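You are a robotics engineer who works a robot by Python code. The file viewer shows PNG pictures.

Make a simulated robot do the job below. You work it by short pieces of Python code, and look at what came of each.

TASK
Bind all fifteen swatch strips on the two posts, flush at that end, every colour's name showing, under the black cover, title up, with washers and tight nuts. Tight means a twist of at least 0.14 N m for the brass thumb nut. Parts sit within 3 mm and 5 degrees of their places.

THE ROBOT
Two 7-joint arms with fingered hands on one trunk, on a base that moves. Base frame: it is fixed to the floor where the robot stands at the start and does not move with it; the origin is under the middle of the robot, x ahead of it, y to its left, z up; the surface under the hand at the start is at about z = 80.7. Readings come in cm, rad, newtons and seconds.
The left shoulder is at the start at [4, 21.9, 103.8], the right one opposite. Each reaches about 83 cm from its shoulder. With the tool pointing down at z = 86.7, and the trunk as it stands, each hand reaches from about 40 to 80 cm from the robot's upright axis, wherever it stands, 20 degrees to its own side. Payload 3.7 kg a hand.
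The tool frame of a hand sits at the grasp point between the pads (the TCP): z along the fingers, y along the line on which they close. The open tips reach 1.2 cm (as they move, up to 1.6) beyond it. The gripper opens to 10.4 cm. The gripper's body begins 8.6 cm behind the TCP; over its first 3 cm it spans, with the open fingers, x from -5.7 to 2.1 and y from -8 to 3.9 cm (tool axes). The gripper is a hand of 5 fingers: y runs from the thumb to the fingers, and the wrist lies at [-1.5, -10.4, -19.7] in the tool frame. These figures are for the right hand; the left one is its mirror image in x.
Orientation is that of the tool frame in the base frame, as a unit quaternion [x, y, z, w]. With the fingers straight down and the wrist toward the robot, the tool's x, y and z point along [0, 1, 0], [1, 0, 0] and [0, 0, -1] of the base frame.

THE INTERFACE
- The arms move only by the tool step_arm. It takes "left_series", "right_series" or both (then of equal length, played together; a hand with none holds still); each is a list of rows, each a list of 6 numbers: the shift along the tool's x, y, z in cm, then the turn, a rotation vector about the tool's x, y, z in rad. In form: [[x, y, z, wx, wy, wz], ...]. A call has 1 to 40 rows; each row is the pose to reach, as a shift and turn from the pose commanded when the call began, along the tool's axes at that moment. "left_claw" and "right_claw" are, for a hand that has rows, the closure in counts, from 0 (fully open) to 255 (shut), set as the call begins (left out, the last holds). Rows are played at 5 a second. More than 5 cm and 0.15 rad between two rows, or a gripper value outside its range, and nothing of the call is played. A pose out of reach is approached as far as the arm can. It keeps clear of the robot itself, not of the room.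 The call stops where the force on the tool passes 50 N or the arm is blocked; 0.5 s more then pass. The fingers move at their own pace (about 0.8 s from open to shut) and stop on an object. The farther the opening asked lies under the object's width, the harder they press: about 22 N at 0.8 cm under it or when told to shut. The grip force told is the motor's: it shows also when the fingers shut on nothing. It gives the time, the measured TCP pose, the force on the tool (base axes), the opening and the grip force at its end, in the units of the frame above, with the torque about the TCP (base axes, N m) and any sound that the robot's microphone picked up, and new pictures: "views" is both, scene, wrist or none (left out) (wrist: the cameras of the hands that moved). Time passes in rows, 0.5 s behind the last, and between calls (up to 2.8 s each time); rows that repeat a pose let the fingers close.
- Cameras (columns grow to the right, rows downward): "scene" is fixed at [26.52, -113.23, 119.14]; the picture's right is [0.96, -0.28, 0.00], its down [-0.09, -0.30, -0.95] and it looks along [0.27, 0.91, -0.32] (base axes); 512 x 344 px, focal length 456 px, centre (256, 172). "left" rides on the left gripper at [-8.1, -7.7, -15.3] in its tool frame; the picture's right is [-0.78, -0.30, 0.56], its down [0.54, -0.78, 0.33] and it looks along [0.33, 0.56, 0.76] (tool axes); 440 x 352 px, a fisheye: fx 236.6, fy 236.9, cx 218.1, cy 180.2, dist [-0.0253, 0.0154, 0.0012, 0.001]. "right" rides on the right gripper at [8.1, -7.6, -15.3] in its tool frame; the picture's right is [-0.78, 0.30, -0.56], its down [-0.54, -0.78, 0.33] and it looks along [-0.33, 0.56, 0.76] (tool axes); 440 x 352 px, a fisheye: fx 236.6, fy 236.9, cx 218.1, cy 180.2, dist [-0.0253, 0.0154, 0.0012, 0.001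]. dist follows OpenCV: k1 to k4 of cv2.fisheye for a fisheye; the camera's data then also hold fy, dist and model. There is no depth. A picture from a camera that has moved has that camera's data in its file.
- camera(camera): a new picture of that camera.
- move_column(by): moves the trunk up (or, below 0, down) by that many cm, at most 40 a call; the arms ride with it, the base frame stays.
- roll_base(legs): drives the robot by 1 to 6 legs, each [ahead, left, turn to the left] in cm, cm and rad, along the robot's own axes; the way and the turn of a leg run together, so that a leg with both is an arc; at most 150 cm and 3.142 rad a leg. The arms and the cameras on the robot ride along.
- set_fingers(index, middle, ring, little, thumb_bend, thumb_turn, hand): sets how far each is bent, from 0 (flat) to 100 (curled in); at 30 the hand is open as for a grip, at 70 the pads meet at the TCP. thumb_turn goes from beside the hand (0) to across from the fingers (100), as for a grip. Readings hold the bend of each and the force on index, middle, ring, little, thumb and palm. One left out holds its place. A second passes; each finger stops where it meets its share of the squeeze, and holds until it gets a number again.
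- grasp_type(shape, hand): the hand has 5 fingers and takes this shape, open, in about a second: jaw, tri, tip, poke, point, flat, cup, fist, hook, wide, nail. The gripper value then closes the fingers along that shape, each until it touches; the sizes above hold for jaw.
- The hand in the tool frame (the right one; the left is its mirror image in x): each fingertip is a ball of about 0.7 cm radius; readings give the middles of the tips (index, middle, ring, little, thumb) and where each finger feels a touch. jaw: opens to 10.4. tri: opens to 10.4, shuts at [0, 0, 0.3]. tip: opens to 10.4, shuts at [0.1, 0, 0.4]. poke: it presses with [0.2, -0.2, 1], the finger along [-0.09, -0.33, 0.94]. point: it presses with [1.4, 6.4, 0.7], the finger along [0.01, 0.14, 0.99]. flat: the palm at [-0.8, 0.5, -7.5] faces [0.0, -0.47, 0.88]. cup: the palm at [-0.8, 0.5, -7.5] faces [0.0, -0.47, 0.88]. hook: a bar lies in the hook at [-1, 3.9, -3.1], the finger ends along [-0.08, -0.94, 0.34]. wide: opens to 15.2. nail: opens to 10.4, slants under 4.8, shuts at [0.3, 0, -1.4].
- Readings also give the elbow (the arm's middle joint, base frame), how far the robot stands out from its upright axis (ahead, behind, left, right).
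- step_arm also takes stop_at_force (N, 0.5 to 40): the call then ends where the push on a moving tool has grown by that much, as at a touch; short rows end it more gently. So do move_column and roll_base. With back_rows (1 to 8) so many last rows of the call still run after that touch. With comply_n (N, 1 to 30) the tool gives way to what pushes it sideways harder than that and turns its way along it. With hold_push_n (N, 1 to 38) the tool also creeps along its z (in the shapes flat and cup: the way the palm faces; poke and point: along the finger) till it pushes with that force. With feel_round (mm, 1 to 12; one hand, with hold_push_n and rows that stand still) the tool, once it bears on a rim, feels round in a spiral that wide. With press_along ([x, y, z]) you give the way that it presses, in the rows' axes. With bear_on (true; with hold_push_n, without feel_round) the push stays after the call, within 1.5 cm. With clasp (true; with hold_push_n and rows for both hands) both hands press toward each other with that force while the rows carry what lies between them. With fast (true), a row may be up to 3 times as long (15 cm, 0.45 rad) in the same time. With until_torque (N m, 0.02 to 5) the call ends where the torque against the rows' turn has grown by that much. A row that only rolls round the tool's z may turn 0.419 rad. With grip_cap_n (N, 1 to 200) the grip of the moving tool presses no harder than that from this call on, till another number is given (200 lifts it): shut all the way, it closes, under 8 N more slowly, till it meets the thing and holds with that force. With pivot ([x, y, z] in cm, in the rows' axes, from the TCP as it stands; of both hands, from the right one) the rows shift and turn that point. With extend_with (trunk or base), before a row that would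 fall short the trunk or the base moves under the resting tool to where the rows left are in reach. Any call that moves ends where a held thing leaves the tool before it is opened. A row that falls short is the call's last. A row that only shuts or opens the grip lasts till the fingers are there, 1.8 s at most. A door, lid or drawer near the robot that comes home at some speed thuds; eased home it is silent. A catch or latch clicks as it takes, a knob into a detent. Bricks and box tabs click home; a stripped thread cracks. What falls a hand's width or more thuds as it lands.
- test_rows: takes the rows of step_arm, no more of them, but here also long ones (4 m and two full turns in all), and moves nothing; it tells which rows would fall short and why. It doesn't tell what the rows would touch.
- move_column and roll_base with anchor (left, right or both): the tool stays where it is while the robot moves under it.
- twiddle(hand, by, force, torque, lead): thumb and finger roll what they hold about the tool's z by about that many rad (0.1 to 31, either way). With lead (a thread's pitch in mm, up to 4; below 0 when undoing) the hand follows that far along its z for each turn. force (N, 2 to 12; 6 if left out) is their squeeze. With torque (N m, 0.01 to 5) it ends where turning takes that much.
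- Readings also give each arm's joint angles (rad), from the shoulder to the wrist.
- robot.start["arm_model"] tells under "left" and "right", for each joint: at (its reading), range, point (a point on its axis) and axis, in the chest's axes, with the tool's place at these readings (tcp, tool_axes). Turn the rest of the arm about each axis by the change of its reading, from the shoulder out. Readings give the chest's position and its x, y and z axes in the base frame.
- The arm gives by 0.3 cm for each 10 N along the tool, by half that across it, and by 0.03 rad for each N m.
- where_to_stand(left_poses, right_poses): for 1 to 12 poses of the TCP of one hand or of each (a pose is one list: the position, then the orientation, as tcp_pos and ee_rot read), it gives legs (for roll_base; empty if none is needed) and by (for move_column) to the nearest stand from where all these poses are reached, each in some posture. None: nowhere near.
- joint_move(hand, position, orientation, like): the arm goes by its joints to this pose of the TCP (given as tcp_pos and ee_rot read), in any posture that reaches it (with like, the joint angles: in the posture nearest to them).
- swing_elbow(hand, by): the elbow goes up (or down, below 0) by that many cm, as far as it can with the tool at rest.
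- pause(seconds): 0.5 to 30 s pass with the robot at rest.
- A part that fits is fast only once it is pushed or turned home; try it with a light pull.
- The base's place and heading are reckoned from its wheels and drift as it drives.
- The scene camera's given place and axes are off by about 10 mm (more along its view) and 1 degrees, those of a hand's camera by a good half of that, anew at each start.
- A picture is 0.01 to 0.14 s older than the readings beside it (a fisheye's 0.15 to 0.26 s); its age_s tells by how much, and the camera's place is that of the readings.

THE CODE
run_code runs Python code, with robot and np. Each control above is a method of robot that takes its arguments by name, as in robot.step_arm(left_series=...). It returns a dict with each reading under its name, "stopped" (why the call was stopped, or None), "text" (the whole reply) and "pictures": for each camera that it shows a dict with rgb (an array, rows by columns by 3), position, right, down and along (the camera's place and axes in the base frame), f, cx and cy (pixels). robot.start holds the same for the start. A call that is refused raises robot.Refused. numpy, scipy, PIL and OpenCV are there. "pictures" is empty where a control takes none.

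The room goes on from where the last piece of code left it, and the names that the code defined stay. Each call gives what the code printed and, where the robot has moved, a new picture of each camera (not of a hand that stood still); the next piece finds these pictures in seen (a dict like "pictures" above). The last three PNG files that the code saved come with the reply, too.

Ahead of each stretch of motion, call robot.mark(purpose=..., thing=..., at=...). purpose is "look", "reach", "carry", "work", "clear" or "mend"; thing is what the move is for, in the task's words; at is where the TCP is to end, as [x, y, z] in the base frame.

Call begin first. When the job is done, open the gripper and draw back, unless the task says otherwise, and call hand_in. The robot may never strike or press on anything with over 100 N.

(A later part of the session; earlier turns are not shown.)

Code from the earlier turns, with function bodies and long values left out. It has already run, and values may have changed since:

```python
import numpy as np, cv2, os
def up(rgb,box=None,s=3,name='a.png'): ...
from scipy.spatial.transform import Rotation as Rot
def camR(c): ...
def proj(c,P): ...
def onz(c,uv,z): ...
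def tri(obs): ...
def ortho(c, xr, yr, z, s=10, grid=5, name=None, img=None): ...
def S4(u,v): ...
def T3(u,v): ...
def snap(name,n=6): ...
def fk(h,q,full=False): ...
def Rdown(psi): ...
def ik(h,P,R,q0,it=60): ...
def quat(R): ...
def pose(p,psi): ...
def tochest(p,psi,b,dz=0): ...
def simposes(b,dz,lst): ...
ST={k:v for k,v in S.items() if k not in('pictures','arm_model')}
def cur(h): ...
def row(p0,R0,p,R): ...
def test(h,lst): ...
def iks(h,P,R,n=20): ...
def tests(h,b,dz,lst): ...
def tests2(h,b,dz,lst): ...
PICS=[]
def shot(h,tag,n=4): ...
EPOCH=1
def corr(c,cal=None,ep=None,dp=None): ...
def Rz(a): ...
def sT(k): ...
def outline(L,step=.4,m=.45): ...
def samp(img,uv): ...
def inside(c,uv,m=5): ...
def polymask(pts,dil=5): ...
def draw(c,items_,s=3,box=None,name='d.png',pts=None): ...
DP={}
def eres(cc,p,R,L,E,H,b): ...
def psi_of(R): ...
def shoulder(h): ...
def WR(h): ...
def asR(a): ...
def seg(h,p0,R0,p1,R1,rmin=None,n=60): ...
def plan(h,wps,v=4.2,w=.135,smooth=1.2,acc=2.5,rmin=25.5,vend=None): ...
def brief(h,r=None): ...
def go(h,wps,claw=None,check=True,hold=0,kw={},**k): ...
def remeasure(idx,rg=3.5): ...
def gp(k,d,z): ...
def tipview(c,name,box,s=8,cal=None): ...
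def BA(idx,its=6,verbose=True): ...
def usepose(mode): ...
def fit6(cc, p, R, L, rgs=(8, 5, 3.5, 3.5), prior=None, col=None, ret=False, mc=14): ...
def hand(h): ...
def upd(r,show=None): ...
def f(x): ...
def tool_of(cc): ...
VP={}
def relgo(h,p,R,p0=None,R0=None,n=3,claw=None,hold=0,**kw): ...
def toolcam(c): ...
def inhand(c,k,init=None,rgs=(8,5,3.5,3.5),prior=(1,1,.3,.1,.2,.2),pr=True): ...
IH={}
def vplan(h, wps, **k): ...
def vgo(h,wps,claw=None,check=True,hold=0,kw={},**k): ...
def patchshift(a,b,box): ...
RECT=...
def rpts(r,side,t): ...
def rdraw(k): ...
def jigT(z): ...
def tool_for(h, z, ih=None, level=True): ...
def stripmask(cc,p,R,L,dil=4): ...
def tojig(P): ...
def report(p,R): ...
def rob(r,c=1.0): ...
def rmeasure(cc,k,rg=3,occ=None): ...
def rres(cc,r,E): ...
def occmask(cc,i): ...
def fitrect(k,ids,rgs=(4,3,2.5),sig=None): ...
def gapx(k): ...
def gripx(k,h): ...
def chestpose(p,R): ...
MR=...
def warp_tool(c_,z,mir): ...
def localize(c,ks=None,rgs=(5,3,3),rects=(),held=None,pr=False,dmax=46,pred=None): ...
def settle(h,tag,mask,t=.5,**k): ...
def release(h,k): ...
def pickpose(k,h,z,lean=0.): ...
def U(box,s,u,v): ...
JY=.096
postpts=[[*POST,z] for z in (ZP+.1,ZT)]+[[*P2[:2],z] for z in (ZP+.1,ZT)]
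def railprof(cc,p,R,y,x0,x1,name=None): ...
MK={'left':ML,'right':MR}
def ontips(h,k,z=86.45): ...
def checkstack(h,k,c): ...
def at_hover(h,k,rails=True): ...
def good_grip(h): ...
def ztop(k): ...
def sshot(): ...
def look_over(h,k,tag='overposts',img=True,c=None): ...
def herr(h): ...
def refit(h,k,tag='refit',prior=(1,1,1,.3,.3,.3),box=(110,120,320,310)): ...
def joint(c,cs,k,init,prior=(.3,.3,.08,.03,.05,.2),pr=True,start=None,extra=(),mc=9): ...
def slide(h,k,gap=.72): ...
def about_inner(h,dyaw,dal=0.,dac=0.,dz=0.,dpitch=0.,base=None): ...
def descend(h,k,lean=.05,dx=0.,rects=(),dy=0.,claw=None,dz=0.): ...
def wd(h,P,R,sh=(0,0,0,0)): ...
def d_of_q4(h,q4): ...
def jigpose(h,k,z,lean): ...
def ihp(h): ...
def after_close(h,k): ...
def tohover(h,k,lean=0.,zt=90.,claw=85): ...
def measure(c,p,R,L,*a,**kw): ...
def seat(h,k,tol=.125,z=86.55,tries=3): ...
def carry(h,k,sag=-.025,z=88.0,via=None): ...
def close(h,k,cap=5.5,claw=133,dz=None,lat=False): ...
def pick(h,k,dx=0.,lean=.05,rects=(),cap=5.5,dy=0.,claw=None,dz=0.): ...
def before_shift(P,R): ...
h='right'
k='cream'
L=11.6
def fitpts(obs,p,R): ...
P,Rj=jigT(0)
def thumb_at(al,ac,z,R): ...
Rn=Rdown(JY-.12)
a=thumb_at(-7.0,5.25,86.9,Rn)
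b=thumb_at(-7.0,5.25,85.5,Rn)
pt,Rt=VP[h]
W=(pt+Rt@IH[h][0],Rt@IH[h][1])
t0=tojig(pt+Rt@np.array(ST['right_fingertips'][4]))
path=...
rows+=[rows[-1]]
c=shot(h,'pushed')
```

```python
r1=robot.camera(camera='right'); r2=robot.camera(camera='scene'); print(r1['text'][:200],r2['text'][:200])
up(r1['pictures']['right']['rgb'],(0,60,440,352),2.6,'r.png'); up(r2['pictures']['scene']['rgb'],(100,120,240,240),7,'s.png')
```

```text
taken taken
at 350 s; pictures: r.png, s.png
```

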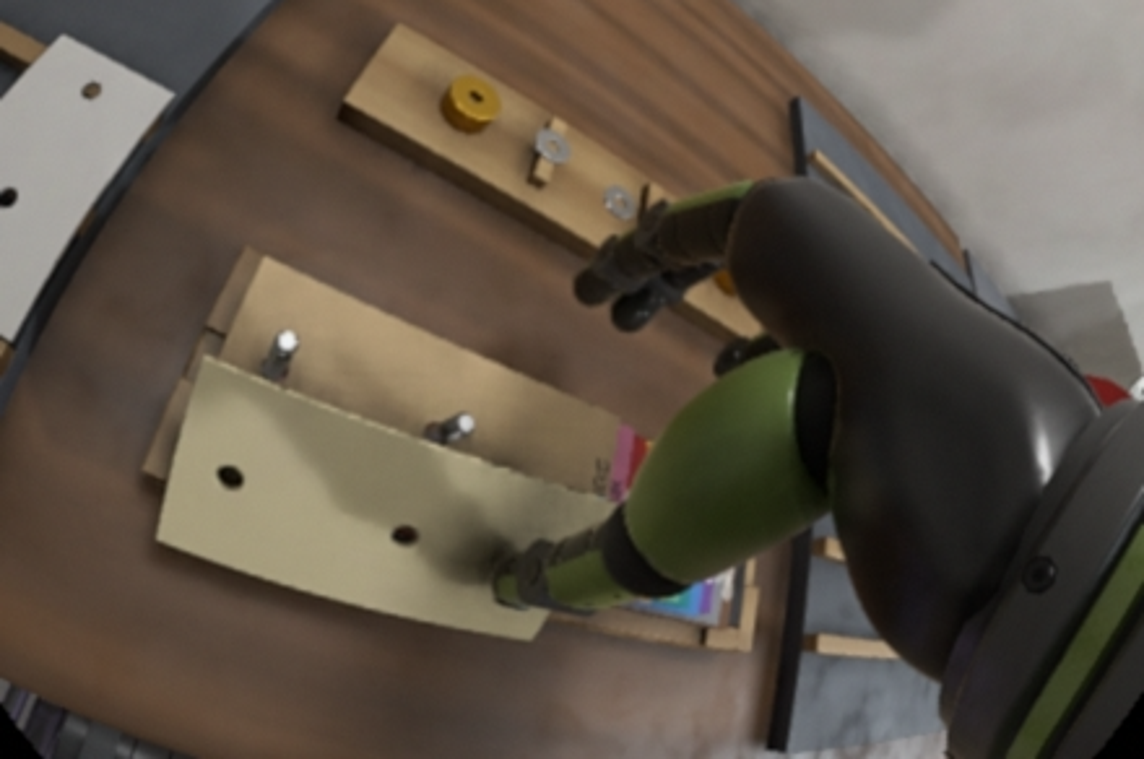

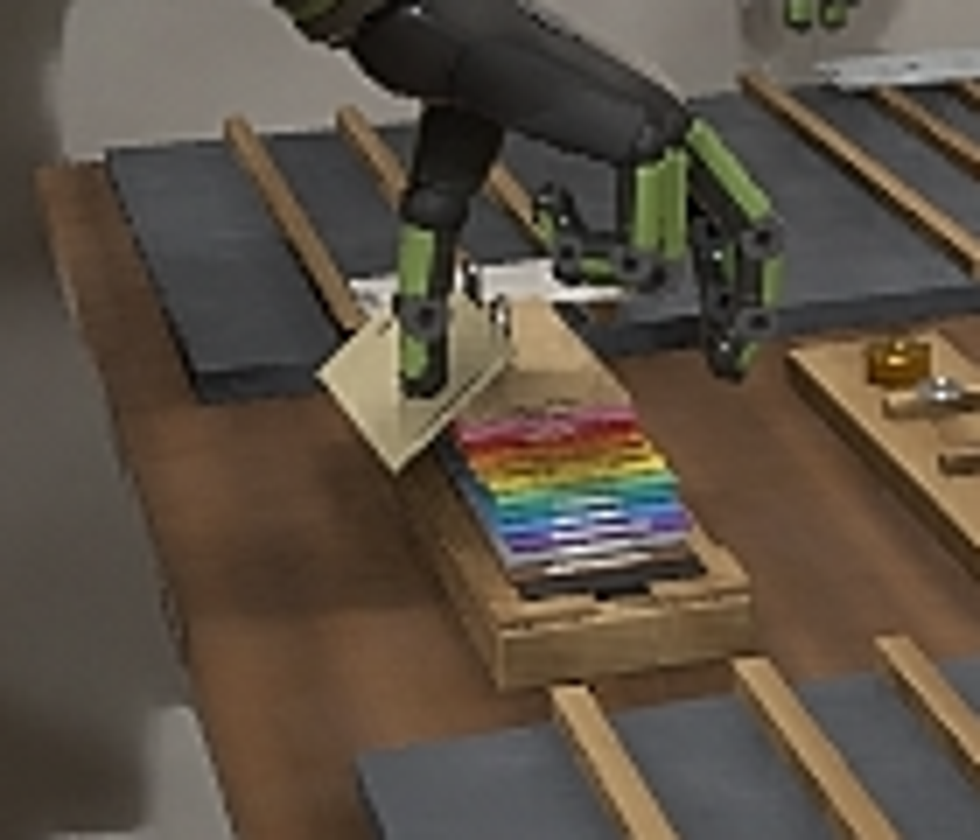

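```python
c=r1['pictures']['right']; c=dict(c); c['h']='right'; c['ep']=EPOCH; c['tag']='tipped'; c['tcp'],c['R']=cur(h); c['tips']=np.array(ST['right_fingertips']); PICS.append(c); c['i']=len(PICS)-1
c['mask']=MR['pre']|MR['grip']; cs=dict(r2['pictures']['scene']); cs['h']='scene'; cs['cx']+=.22; sc=corr(cs)
cc,_=localize(c,rects=['board'],pr=True,pred=VP[h]); VP[h]=pt,Rt=tool_of(cc)
u1=lambda u,v:U((0,60),2.6,u,v); u2=lambda u,v:U((100,120),7,u,v)
obs=[(cc,[1.5,-2.8,0],u1(205,356)),(cc,[1.5,2.8,0],u1(157,541)),(cc,[1.5-L,2.8,0],u1(533,640)),(cc,[0,0,0],u1(230,476)),(cc,[-4.8,0,0],u1(404,534)),(sc,[1.5,2.8,0],u2(317,375)),(sc,[1.5-L,2.8,0],u2(396,470)),(sc,[1.5-L,-2.8,0],u2(514,355))]
P_,R_=jigT(85.); p,R=fitpts(obs,P_+[-2.5,0,0],R_@Rot.from_rotvec([-.6,0,0]).as_matrix()); report(p,R)
ih=(Rt.T@(p-pt),Rt.T@R); IH[h]=joint(c,cs,k,ih,prior=(.1,.1,.1,.03,.03,.03),start=ih); p,R=pt+Rt@IH[h][0],Rt@IH[h][1]; report(p,R)
for q in([1.5,2.8,0],[1.5,-2.8,0],[1.5-L,2.8,0],[1.5-L,-2.8,0],[1.5-L/2,0,-.1]): print(q,np.round(tojig(p+R@q),2))
tips=pt+np.array(ST['right_fingertips'])@Rt.T; print('tips jig',np.round([tojig(t) for t in tips],2)); print('thumb in strip',np.round(R.T@(tips[4]-p),2))
draw(cc,[(p,R,L),(*jigT(84.93),12.4)],s=4.5,box=(40,130,300,330),name='r.png',pts=postpts); draw(sc,[(p,R,L),(*jigT(84.93),12.4)],s=12,box=(135,140,215,210),name='s.png',pts=postpts)
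print(np.round(onz(cc,u1(0,680),80.7),1),np.round(onz(cc,u1(160,757),80.7),1),RECT['block'])
```

```text
loc [-0.227  0.033 -0.19  -0.    -0.    -0.002] {'white': (41, 0.24)} {'board': [(0, 40, 0.1), (1, 30, 0.2), (2, 16, 0.1)]} [0.028 0.022 0.037 0.001 0.002 0.001]
res [-0.2 -0.2  0.1 -0.2 -0.3  0.1  0.2  0.4  0.1  0.2  0.1  0.2 -0.4  0.1  1.1 -0.5]
outer hole (along,across,z) [ 0.019  3.147 84.636] inner [ 0.028  2.889 84.773] roll,pitch,yaw [-0.6537  0.0099  0.0614]
joint [ 7.948 -5.978  0.839] [-0.6677 -0.0425  0.1734] [27, 9, 12, 2] 2 [3, 1, 4, 1] med 0.15 [0.008 0.012 0.055 0.007 0.005 0.004]
outer hole (along,across,z) [ 0.032  3.167 84.771] inner [ 0.04   2.918 84.861] roll,pitch,yaw [-0.6724  0.0006  0.0564]
[1.5, 2.8, 0] [ 1.38  5.43 83.  ]
[1.5, -2.8, 0] [ 1.68  1.06 86.49]
[-10.1, 2.8, 0] [-10.2    4.83  83.22]
[-10.1, -2.8, 0] [-9.91  0.46 86.7 ]
[-4.3, 0, -0.1] [-4.26  2.88 84.77]
tips jig [[ -8.36  -6.71  85.28]
 [ -9.96  -6.49  85.28]
 [-10.97  -0.8   91.1 ]
 [-12.11  -0.58  91.81]
 [ -8.02   3.16  85.29]]
thumb in strip [-8.05  0.1   0.54]
[23.4  0.3 80.7] [23.6 -5.  80.7] [np.float64(36.513155720683564), np.float64(-13.183606775810544), np.float64(0.09268499003276412), np.float64(3.8159895015906673), np.float64(12.1342758753347), np.float64(82.10921914318607)]
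at 350 s; pictures: r.png, s.png
```

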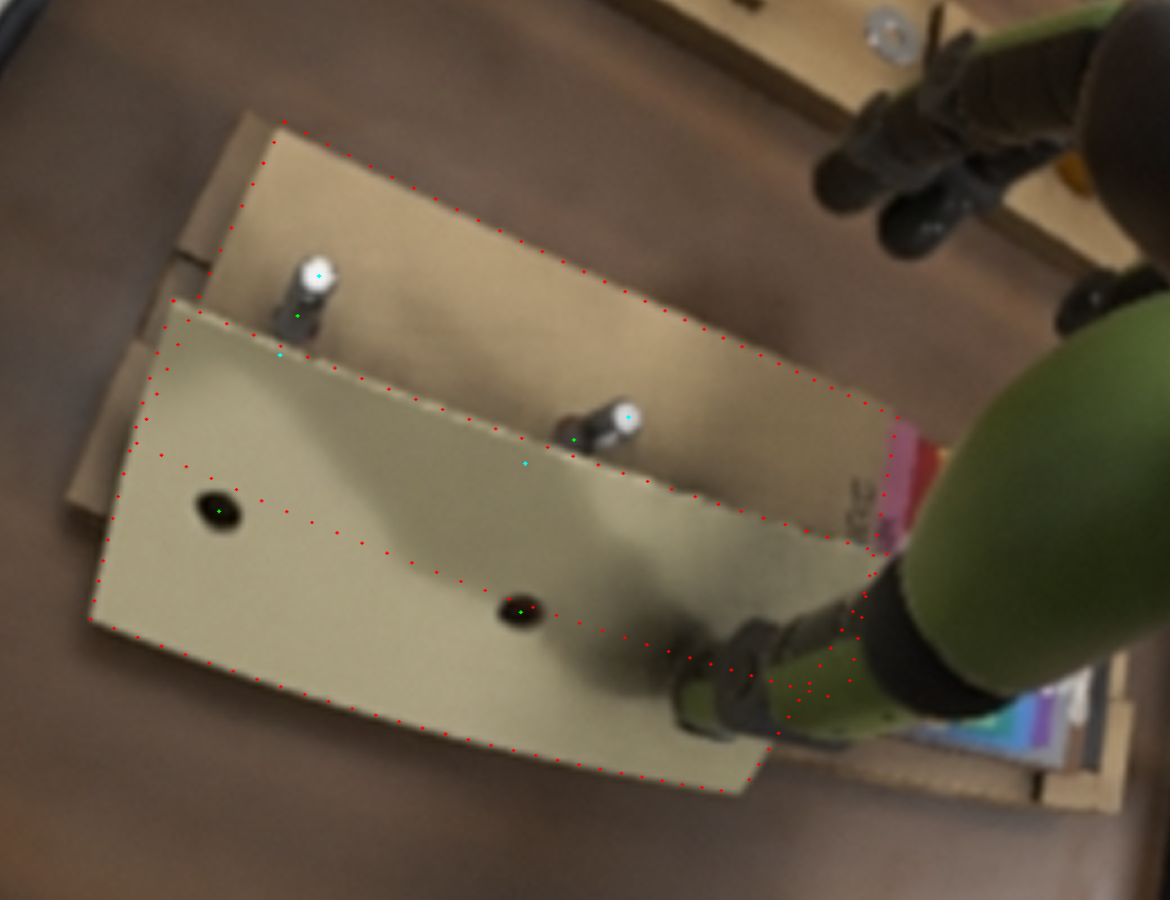

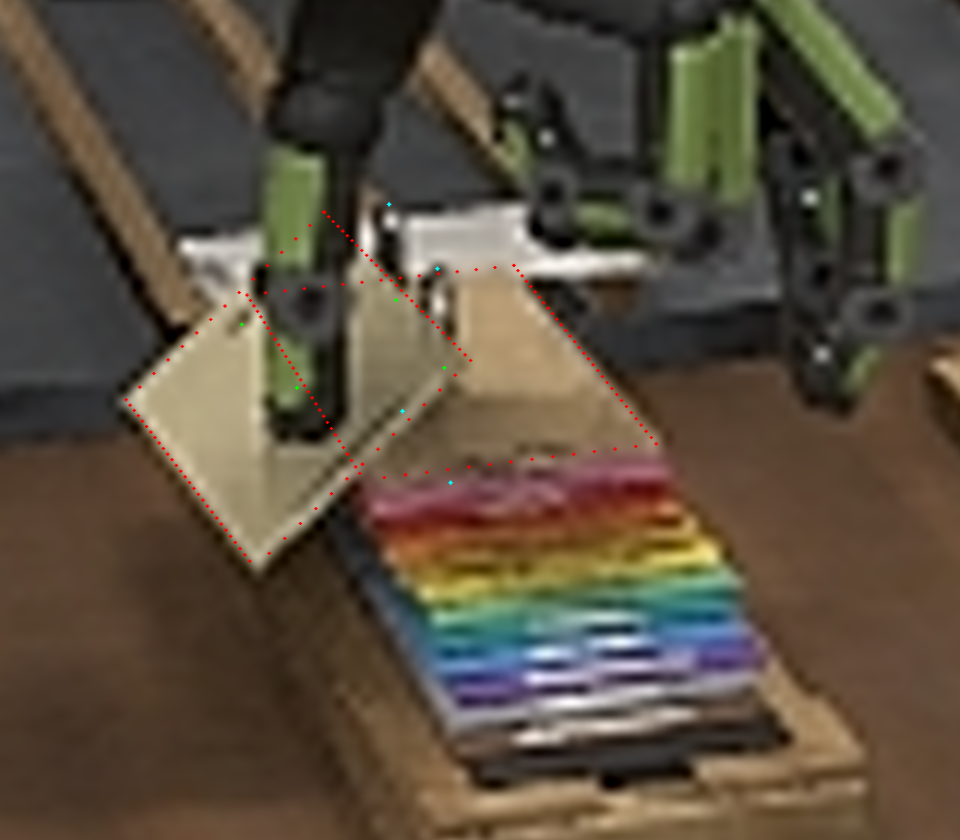

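```python
r=upd(robot.pause(seconds=.5)); hand(h); print(ST['right_mean force'],ST['right_torque'])
r2=robot.camera(camera='scene'); cs=dict(r2['pictures']['scene']); cs['h']='scene'; cs['cx']+=.22
draw(corr(cs),[(p,R,L)],s=12,box=(135,140,215,210),name='s.png',pts=postpts)
```

```text
{'tcp_pos': [38.36, -11.97, 85.89], 'force': [1.0, -0.6, -0.2], 'finger_gap': 8.61, 'grasp_force': 0.1, 'bend': [38.0, 38.0, 95.0, 96.0, 37.0, 98.0], 'finger forces': [0.0, 0.0, 0.0, 0.0, 0.2, 0.0], 'fingertips': [[0.82, 4.85, 0.39], [-0.79, 4.83, 0.39], [-2.5, -0.65, -5.61], [-3.66, -0.75, -6.16], [-0.05, -4.99, 0.34]]}
[0.37, 0.15, 0.56] [0.01, 0.02, -0.01]
at 351 s; pictures: scene, s.png
```

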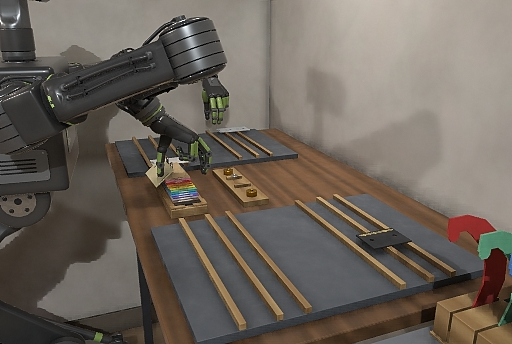

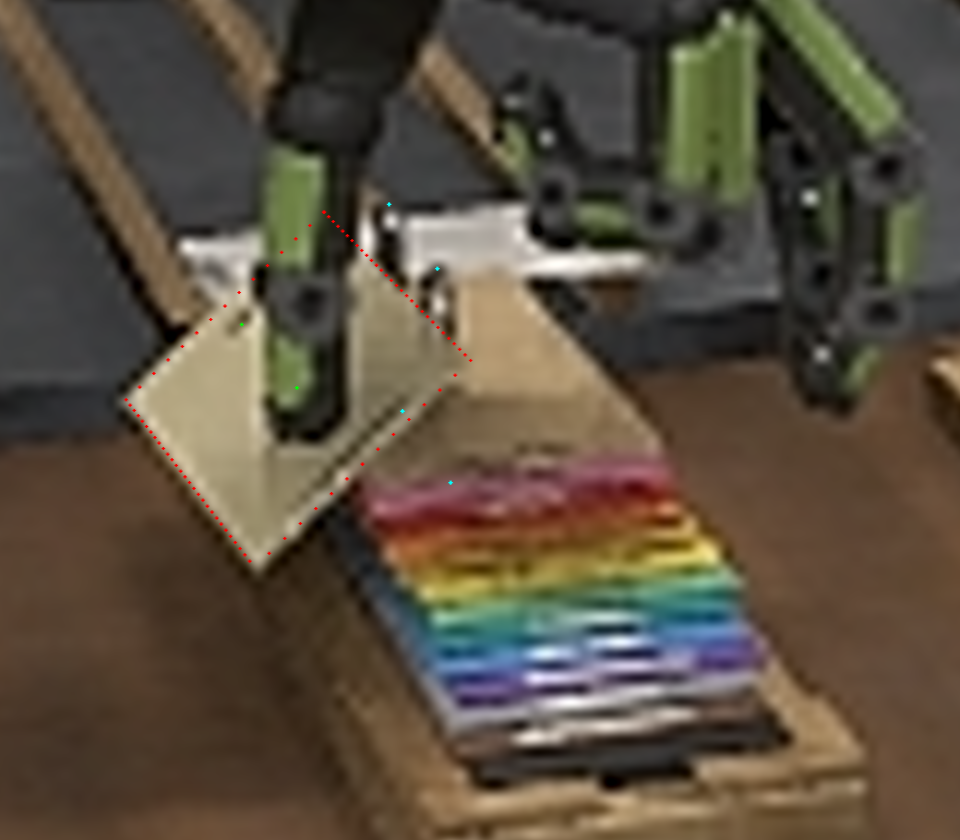

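```python
pt,Rt=VP[h]; W=(p,R)
robot.mark(purpose='mend',thing='cream swatch strip',at=[float(x) for x in pt+Rj@[0,-1.05,.1]])
dd=[(-.13,0),(-.26,.02),(-.39,.05),(-.52,.08),(-.66,.1),(-.8,.1),(-.93,.1),(-1.05,.1),(-1.05,.1)]
rows=[[float(x) for x in row(pt,Rt,pt+Rj@[0,a_,z_],Rt)] for a_,z_ in dd]
r=upd(robot.step_arm(right_series=rows,hold_push_n=3)); hand(h); print(r['stopped'])
r1=robot.camera(camera='right'); r2=robot.camera(camera='scene')
up(r1['pictures']['right']['rgb'],(0,60,440,352),2.6,'r.png'); up(r2['pictures']['scene']['rgb'],(100,120,240,240),7,'s.png')
```

```text
{'tcp_pos': [39.4, -11.79, 85.73], 'force': [-0.6, -0.2, 2.1], 'finger_gap': 8.46, 'grasp_force': 0.0, 'bend': [38.0, 38.0, 95.0, 96.0, 37.0, 98.0], 'finger forces': [0.0, 0.0, 0.0, 0.0, 1.9, 0.0], 'fingertips': [[0.82, 4.85, 0.39], [-0.79, 4.83, 0.39], [-2.51, -0.71, -5.57], [-3.66, -0.75, -6.16], [-0.05, -5.21, 0.2]], 'touch': [None, None, None, None, [-0.23, -5.76, 0.89]]}
None
at 354 s; pictures: scene, right, r.png, s.png
```

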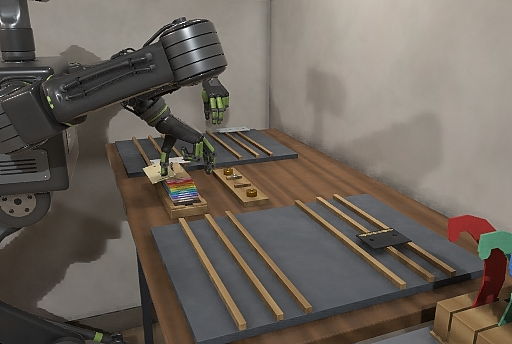

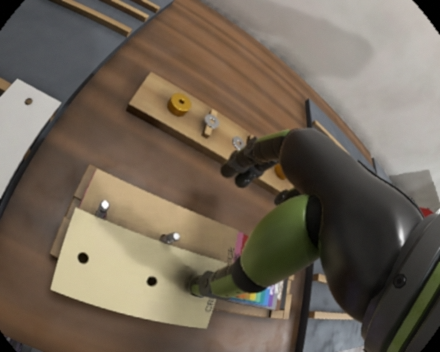

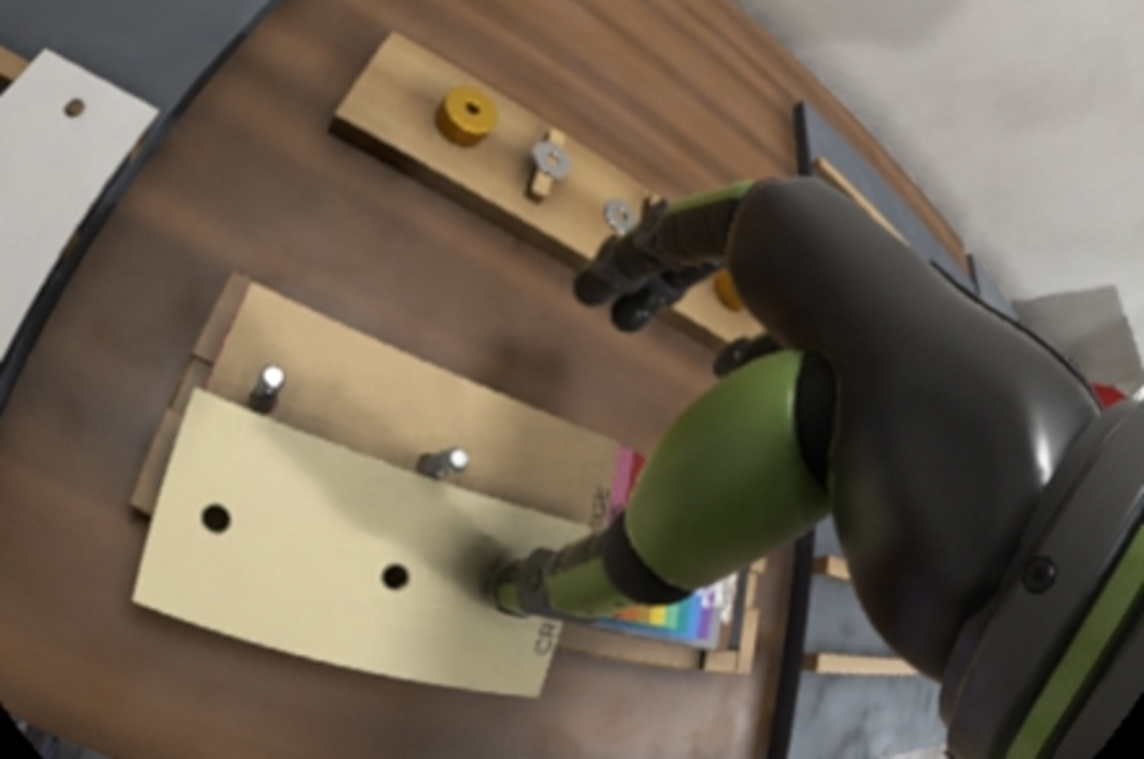

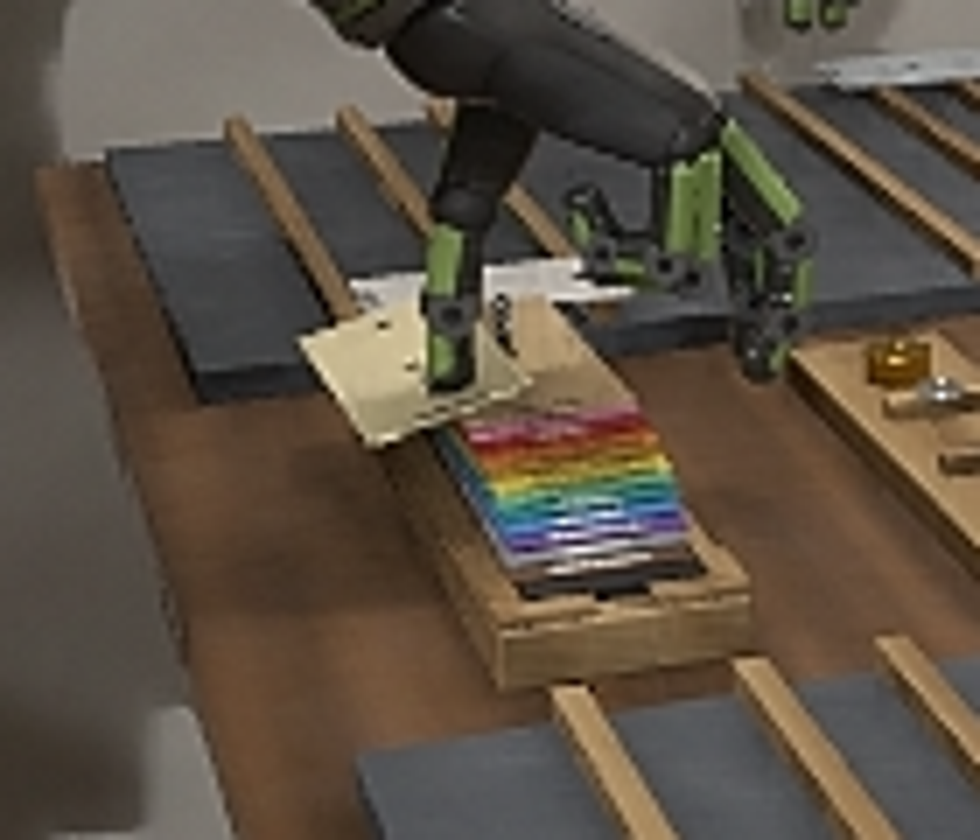

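```python
def frompics(r1,r2,tag):
    c=dict(r1['pictures'][h]); c['h']=h; c['ep']=EPOCH; c['tag']=tag; c['tcp'],c['R']=cur(h); c['tips']=np.array(ST[h+'_fingertips']); PICS.append(c); c['i']=len(PICS)-1
    c['mask']=MK[h]['pre']|MK[h]['grip']; cs=dict(r2['pictures']['scene']); cs['h']='scene'; cs['cx']+=.22; c['cs']=cs
    cc,_=localize(c,rects=['board'],pr=True); VP[h]=tool_of(cc); return c,cc,corr(cs)
c,cc,sc=frompics(r1,r2,'levered'); pt,Rt=VP[h]
obs=[(cc,[1.5,-2.8,0],u1(194,389)),(cc,[1.5,2.8,0],u1(133,601)),(cc,[1.5-L,2.8,0],u1(538,696)),(cc,[0,0,0],u1(216,518)),(cc,[-4.8,0,0],u1(395,576)),(sc,[1.5,2.8,0],u2(298,339)),(sc,[1.5-L,2.8,0],u2(370,445)),(sc,[1.5-L,-2.8,0],u2(533,380))]
p,R=fitpts(obs,p,R); ih=(Rt.T@(p-pt),Rt.T@R); IH[h]=joint(c,c['cs'],k,ih,prior=(.1,.1,.1,.03,.03,.03),start=ih); p,R=pt+Rt@IH[h][0],Rt@IH[h][1]; report(p,R)
def where(p,R):
    print('corners',[np.round(tojig(p+R@q),2).tolist() for q in([1.5,2.8,0],[1.5,-2.8,0],[1.5-L,2.8,0],[1.5-L,-2.8,0])],'com',np.round(tojig(p+R@[1.5-L/2,0,0]),2))
    pt,Rt=VP[h]; tips=pt+np.array(ST[h+'_fingertips'])@Rt.T; print('tips jig',np.round([tojig(t) for t in tips[[0,1,4]]],2).tolist(),'thumb in strip',np.round(R.T@(tips[4]-p),2))
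where(p,R); print(RECT['board'],ST['right_joint angles'])
```

```text
loc [-0.202  0.077 -0.173  0.001  0.001 -0.001] {'white': (37, 0.24)} {'board': [(0, 37, 0.1), (1, 29, 0.2), (2, 16, 0.1)]} [0.026 0.021 0.036 0.001 0.002 0.001]
res [-0.  -0.6  0.  -0.   0.1 -0.1 -0.1  0.4  0.1  0.2 -0.2  0.5 -0.1 -0.1  0.   0.3]
joint [ 7.806 -7.095  0.627] [-0.2223 -0.0224  0.1657] [27, 21, 12, 2] 2 [3, 2, 7, 4] med 0.17 [0.008 0.01  0.042 0.013 0.005 0.002]
outer hole (along,across,z) [ 0.035  3.281 84.88 ] inner [ 0.04   3.065 84.868] roll,pitch,yaw [-0.2217 -0.0075  0.0447]
corners [[1.41, 6.08, 84.27], [1.66, 0.62, 85.5], [-10.18, 5.55, 84.24], [-9.93, 0.1, 85.47]] com [-4.26  3.09 84.87]
tips jig [[-8.35, -7.73, 85.11], [-9.94, -7.51, 85.12], [-7.99, 2.36, 85.32]] thumb in strip [-8.06 -0.64  0.32]
[np.float64(51.45142588059582), np.float64(-11.771079718942609), np.float64(0.09403527085264003), np.float64(2.9649655228821934), np.float64(11.966312608175482), np.float64(81.3829274038382)] [1.941, 0.351, -1.789, 2.379, -1.97, 1.56, -1.063]
at 354 s; pictures: none, as the robot has not moved
```

```python
pt,Rt=VP[h]; thc=np.array(ST['right_fingertips'][4]); T0=pt+Rt@thc
def rolled(a_,d): 
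    Rr=Rot.from_rotvec(Rj[:,0]*a_).as_matrix()@Rt; return T0+Rj@np.array(d)-Rr@thc,Rr
print('finger z after roll',(rolled(.27,[0,0,0])[0]+rolled(.27,[0,0,0])[1]@np.array(ST['right_fingertips'][0])))
ss=[.1,.27,.5,.73,.9,1,1,1]
rows=[[float(x) for x in row(pt,Rt,*rolled(.27*s_,[0,-.45*s_,-.05*s_]))] for s_ in ss]
print(robot.test_rows(right_series=rows)['text'][:200])
robot.mark(purpose='mend',thing='cream swatch strip',at=[float(x) for x in rolled(.27,[0,-.45,0])[0]])
r=upd(robot.step_arm(right_series=rows,hold_push_n=3.5)); hand(h); print(r['stopped'])
r1=robot.camera(camera='right'); r2=robot.camera(camera='scene')
up(r1['pictures']['right']['rgb'],(0,60,440,352),2.6,'r.png'); up(r2['pictures']['scene']['rgb'],(100,120,240,240),7,'s.png')
```

```text
finger z after roll [ 43.67325949 -11.16321801  82.43051809]
every row is in reach
right fingertips at the last pose, as now bent (base frame): [[44.3, -11.1, 82.5], [44.3, -12.8, 82.6], [40.5, -14.2, 89.8], [40.6, -15.3, 90.5], [34.7, -11.8, 85.2]]
{'tcp_pos': [39.66, -11.86, 84.54], 'force': [0.3, -0.5, 2.8], 'finger_gap': 8.48, 'grasp_force': 0.0, 'bend': [38.0, 38.0, 95.0, 96.0, 37.0, 99.0], 'finger forces': [0.1, 0.0, 0.1, 0.0, 2.1, 0.0], 'fingertips': [[0.82, 4.85, 0.39], [-0.79, 4.83, 0.39], [-2.42, -0.75, -5.61], [-3.66, -0.75, -6.16], [0.0, -5.13, 0.25]], 'touch': [None, None, None, None, [0.34, -5.69, 0.99]]}
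None
at 360 s; pictures: scene, right, r.png, s.png
```

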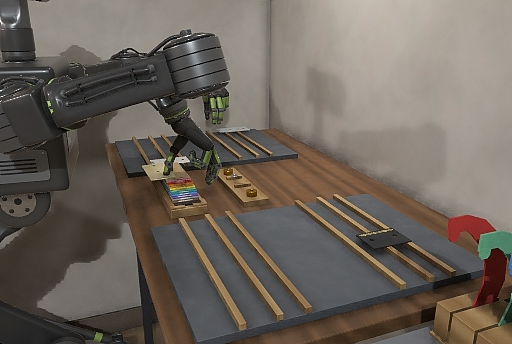

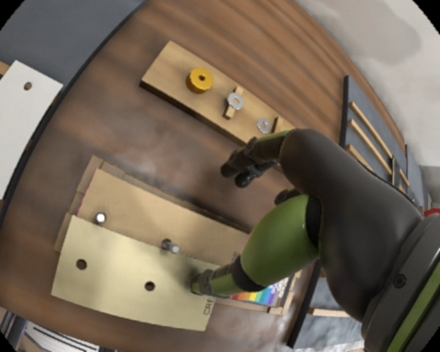

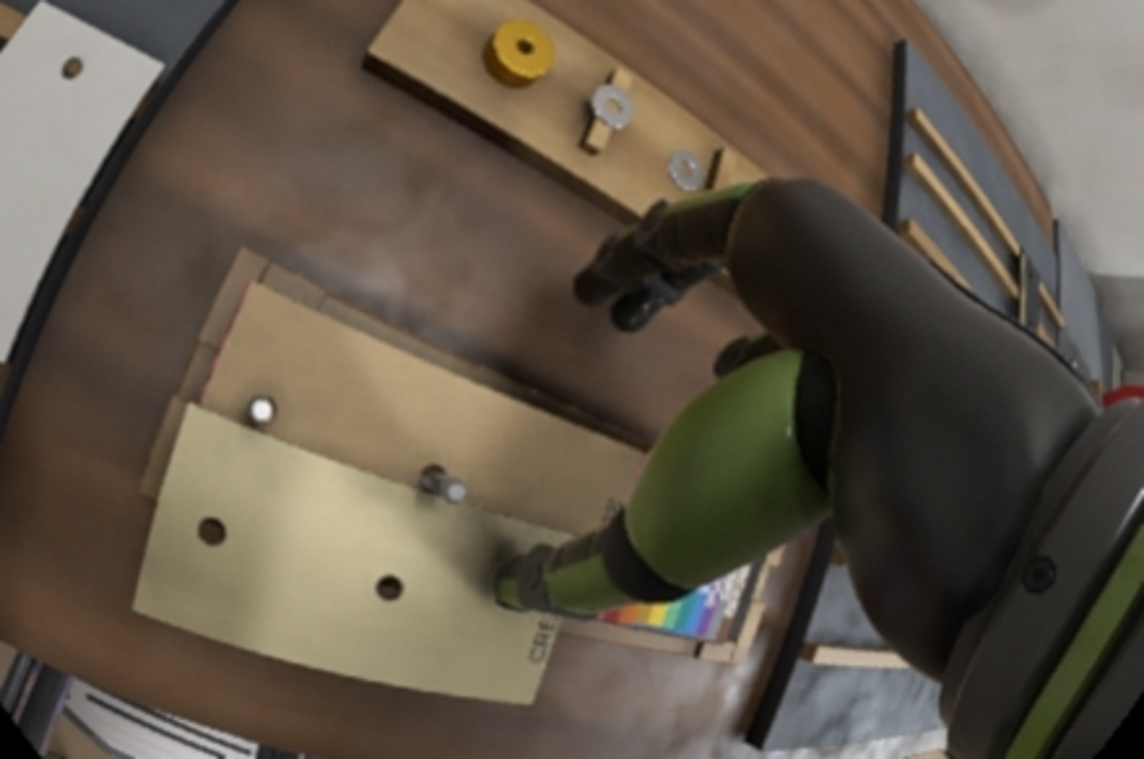

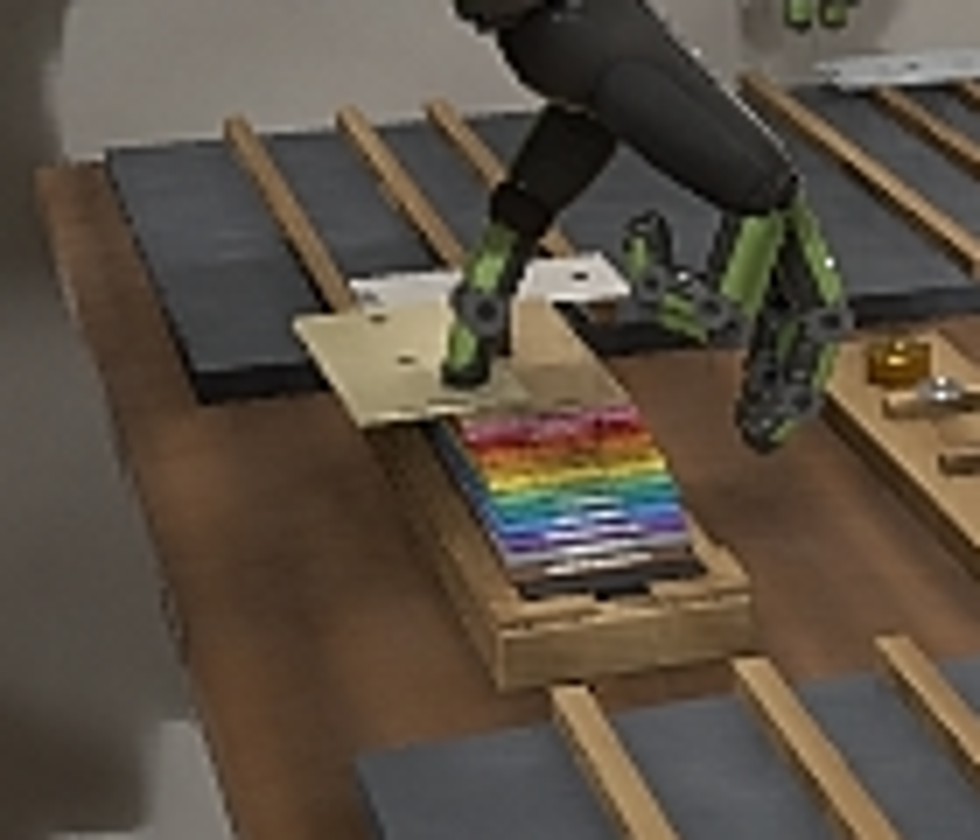

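```python
c,cc,sc=frompics(r1,r2,'flat'); pt,Rt=VP[h]
obs=[(cc,[1.5,-2.8,0],u1(186,403)),(cc,[1.5,2.8,0],u1(133,609)),(cc,[1.5-L,2.8,0],u1(532,704)),(cc,[0,0,0],u1(211,531)),(cc,[-4.8,0,0],u1(388,587)),(sc,[1.5,2.8,0],u2(293,319)),(sc,[1.5-L,2.8,0],u2(359,424))]
p,R=fitpts(obs,p,R); ih=(Rt.T@(p-pt),Rt.T@R); IH[h]=joint(c,c['cs'],k,ih,prior=(.1,.1,.1,.03,.03,.03),start=ih); p,R=pt+Rt@IH[h][0],Rt@IH[h][1]; report(p,R); where(p,R)
top=onz(cc,u1(365,50),81.38); print(top)
for z in(80.7,80.5,80.3,80.1): print(z,(proj(cc,np.array([top[0],top[1],z]))-[0,60]+.5)*2.6)
b0=onz(sc,u2(500,628),82.11); print(b0)
for z in(80.7,80.5,80.3,80.1): print(z,(proj(sc,np.array([b0[0],b0[1],z]))-[100,120]+.5)*7)
up(r2['pictures']['scene']['rgb'],(160,195,220,225),16,'s.png')
```

```text
loc [-0.152  0.094 -0.092 -0.001 -0.001 -0.001] {'white': (37, 0.21)} {'board': [(0, 42, 0.1), (1, 28, 0.3), (2, 16, 0.1)]} [0.02  0.018 0.032 0.002 0.002 0.001]
res [ 0.5 -0.1 -0.4  0.1 -0.3 -0.3 -0.1  0.2  0.1  0.2 -0.5  0.4  0.6 -0.6]
joint [ 7.755 -7.426  1.053] [-0.271  -0.0049  0.168 ] [27, 17, 12, 2] 2 [4, 5, 7, 2] med 0.18 [0.01  0.009 0.055 0.013 0.006 0.003]
outer hole (along,across,z) [ 0.077  3.374 84.993] inner [ 0.082  3.141 85.007] roll,pitch,yaw [-0.0022  0.0029  0.0487]
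corners [[1.44, 6.24, 84.98], [1.71, 0.65, 84.99], [-10.15, 5.68, 85.02], [-9.88, 0.09, 85.03]] com [-4.22  3.16 85.01]
tips jig [[-8.28, -7.74, 82.6], [-9.88, -7.54, 82.66], [-7.9, 1.87, 85.39]] thumb in strip [-8.04 -1.12  0.38]
[47.37566782 -0.05456863 81.38      ]
80.7 [361.80124543  59.49041811]
80.5 [360.75704594  62.05154573]
80.3 [359.73183217  64.57615523]
80.1 [358.72514585  67.06492466]
[ 33.88994672 -25.45895143  82.11      ]
80.7 [503.33306281 672.73144517]
80.5 [503.7327345  678.97135496]
80.3 [504.13186759 685.2028557 ]
80.1 [504.53046315 691.42596439]
at 360 s; pictures: s.png
```

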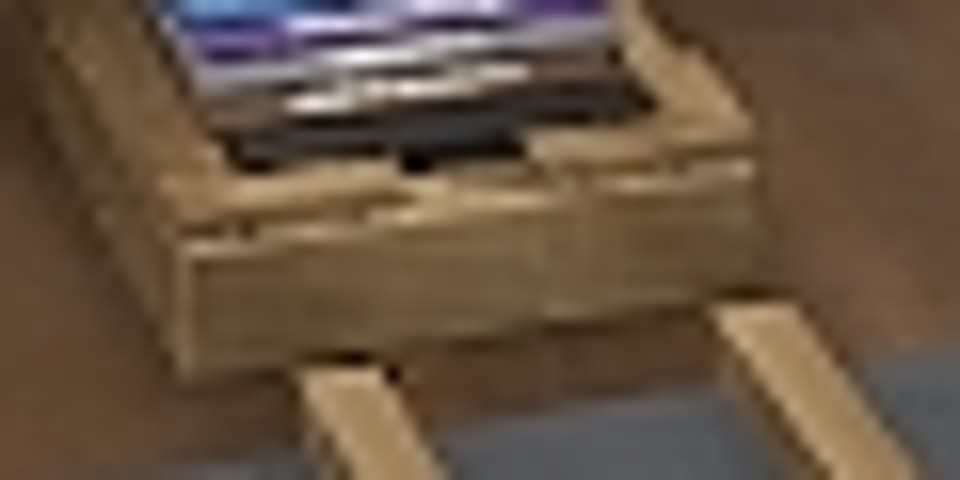

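```python
r=upd(robot.set_fingers(index=52,middle=52,hand='right')); hand(h)
pt,Rt=VP[h]; thc=np.array(ST['right_fingertips'][4]); T0=pt+Rt@thc
e=rolled(.25,[0,-.15,0]); print('fingers after',np.round([tojig(e[0]+e[1]@np.array(t)) for t in ST['right_fingertips'][:2]],2))
ss=[.1,.27,.5,.73,.9,1,1]
rows=[[float(x) for x in row(pt,Rt,*rolled(.25*s_,[0,-.2*s_,0]))] for s_ in ss]
t=robot.test_rows(right_series=rows)['text']; print(t[:200])
if t.startswith('every') and ST['right_finger forces'][4]>.2:
    r=upd(robot.step_arm(right_series=rows,hold_push_n=2.5)); hand(h); print(r['stopped'])
r1=robot.camera(camera='right'); r2=robot.camera(camera='scene')
up(r1['pictures']['right']['rgb'],(0,60,440,352),2.6,'r.png'); up(r2['pictures']['scene']['rgb'],(100,120,240,240),7,'s.png')
```

```text
{'tcp_pos': [39.67, -11.86, 84.52], 'force': [0.5, 0.1, 1.3], 'finger_gap': 7.1, 'grasp_force': 0.7, 'bend': [49.0, 49.0, 95.0, 96.0, 37.0, 99.0], 'finger forces': [0.0, 0.0, 0.0, 0.0, 1.8, 0.1], 'fingertips': [[0.64, 3.49, 0.39], [-1.09, 3.53, 0.42], [-2.42, -0.75, -5.61], [-3.66, -0.75, -6.16], [0.0, -5.13, 0.25]], 'touch': [None, None, None, None, [0.29, -5.73, 1.02]]}
fingers after [[ -8.3   -5.71  80.99]
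 [-10.02  -5.55  81.05]]
every row is in reach
right fingertips at the last pose, as now bent (base frame): [[42.4, -11.4, 81.0], [42.4, -13.1, 81.1], [41.6, -14.1, 88.5], [41.8, -15.1, 89.1], [34.9, -11.7, 85.4]]
{'tcp_pos': [39.51, -11.91, 83.15], 'force': [0.2, 0.3, 1.0], 'finger_gap': 6.64, 'grasp_force': 0.3, 'bend': [52.0, 52.0, 95.0, 96.0, 38.0, 99.0], 'finger forces': [0.0, 0.1, 0.1, 0.0, 1.1, 0.1], 'fingertips': [[0.67, 2.98, 0.39], [-1.12, 2.96, 0.36], [-2.42, -0.75, -5.61], [-3.66, -0.75, -6.16], [0.0, -5.13, 0.25]], 'touch': [None, None, None, None, [-0.05, -4.84, 0.62]]}
None
at 363 s; pictures: scene, right, r.png, s.png
```

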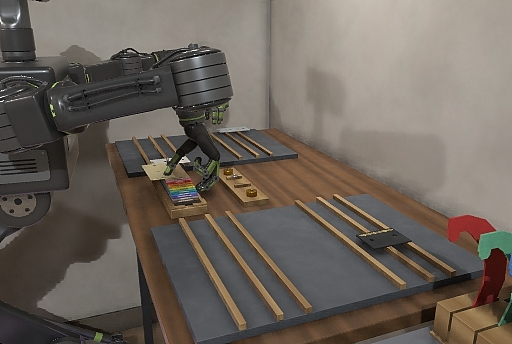

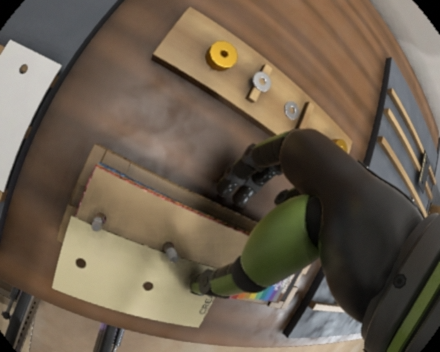

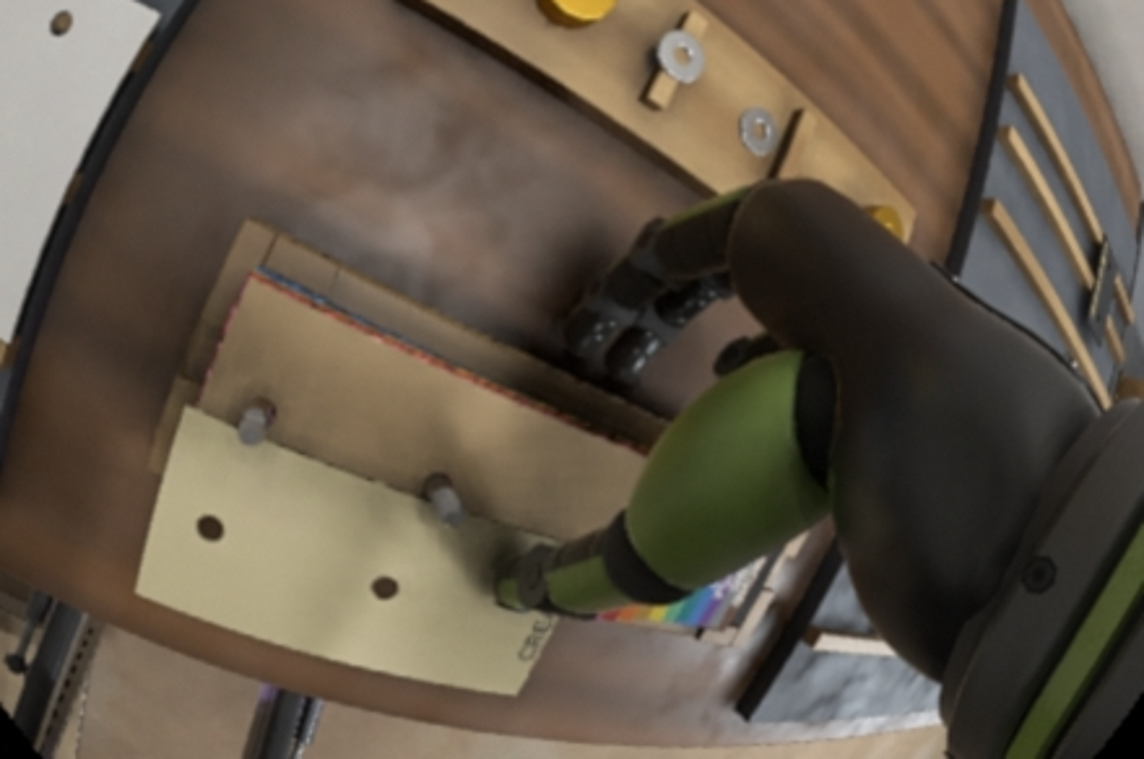

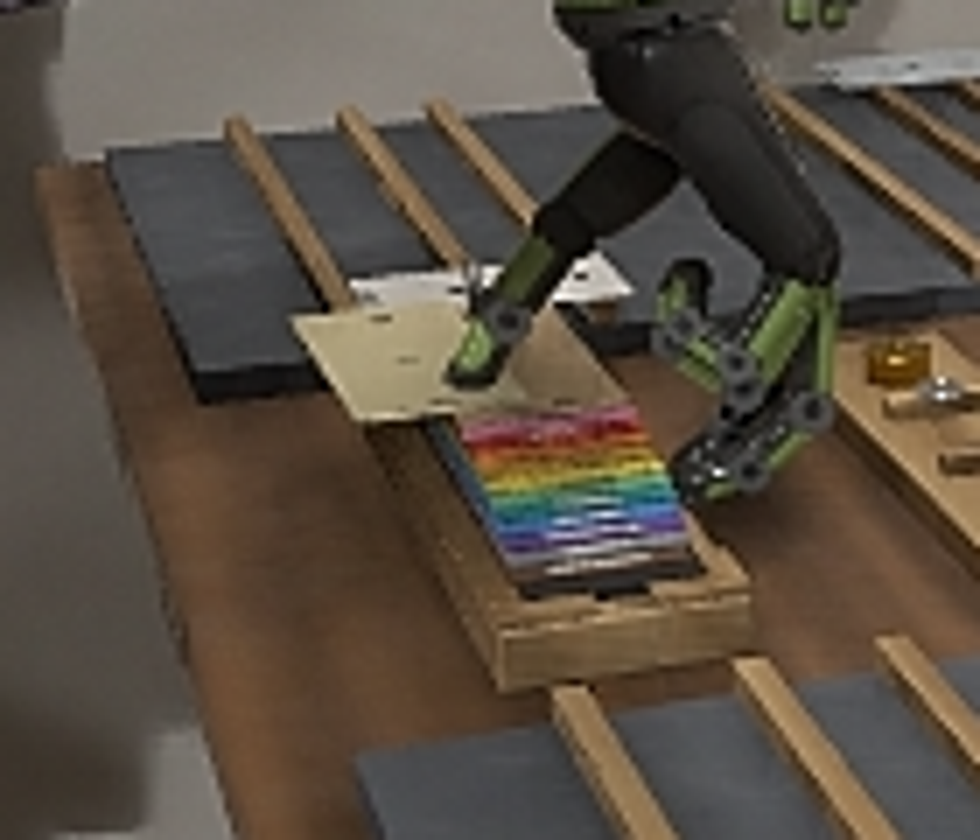

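```python
c,cc,sc=frompics(r1,r2,'pad'); pt,Rt=VP[h]
def track(p,R,prior=(.5,.5,.05,.01,.01,.2)):
    pt,Rt=VP[h]; ih=(Rt.T@(p-pt),Rt.T@R); p1,R1,info=fit6(corr(c,dp=DP[c['i']]),p,R,L,rgs=(8,5,3.5,3.5),prior=list(prior)); report(p1,R1); print(info); where(p1,R1); return p1,R1
p,R=track(p,R)
robot.mark(purpose='mend',thing='cream swatch strip',at=[float(x) for x in pt+Rj@[1.2,-3.3,0]])
dd=[(0,-.1),(0,-.3),(.02,-.55),(.05,-.8),(.08,-1.05),(.11,-1.28),(.13,-1.4)]
rows=[[float(x) for x in row(pt,Rt,pt+Rj@[a_,b_,0],Rt)] for a_,b_ in dd]
dn=[float(x) for x in Rt.T@[0,0,-1]]
r=upd(robot.step_arm(right_series=rows,hold_push_n=2.5,press_along=dn)); hand(h); print(r['stopped'])
r1=robot.camera(camera='right'); r2=robot.camera(camera='scene')
up(r1['pictures']['right']['rgb'],(0,60,440,352),2.6,'r.png'); up(r2['pictures']['scene']['rgb'],(100,120,240,240),7,'s.png')
```

```text
loc [-0.293  0.072 -0.064 -0.001 -0.    -0.   ] {'white': (35, 0.17)} {'board': [(0, 57, 0.1), (1, 29, 0.2), (2, 16, 0.1)]} [0.014 0.014 0.027 0.001 0.002 0.001]
outer hole (along,across,z) [ 0.136  3.397 84.998] inner [ 0.139  3.253 85.014] roll,pitch,yaw [-0.0044  0.0032  0.0301]
{'n': [27, 14, 12, 2], 'holes': 2, 'med': 0.18, 'sd': array([0.022, 0.009, 0.04 , 0.006, 0.005, 0.003])}
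corners [[1.55, 6.24, 84.98], [1.72, 0.64, 85.01], [-10.04, 5.89, 85.02], [-9.87, 0.29, 85.04]] com [-4.16  3.27 85.01]
tips jig [[-8.24, -5.21, 81.12], [-10.01, -5.01, 81.27], [-7.91, 1.81, 85.23]] thumb in strip [-8.09 -1.34  0.2 ]
{'tcp_pos': [40.99, -11.56, 83.04], 'force': [0.1, 0.4, 1.3], 'finger_gap': 6.67, 'grasp_force': 0.0, 'bend': [52.0, 52.0, 95.0, 96.0, 38.0, 99.0], 'finger forces': [0.0, 0.0, 0.1, 0.0, 0.1, 0.1], 'fingertips': [[0.67, 2.98, 0.39], [-1.12, 2.96, 0.36], [-2.42, -0.75, -5.61], [-3.66, -0.75, -6.16], [0.0, -5.13, 0.25]]}
None
at 366 s; pictures: scene, right, r.png, s.png
```

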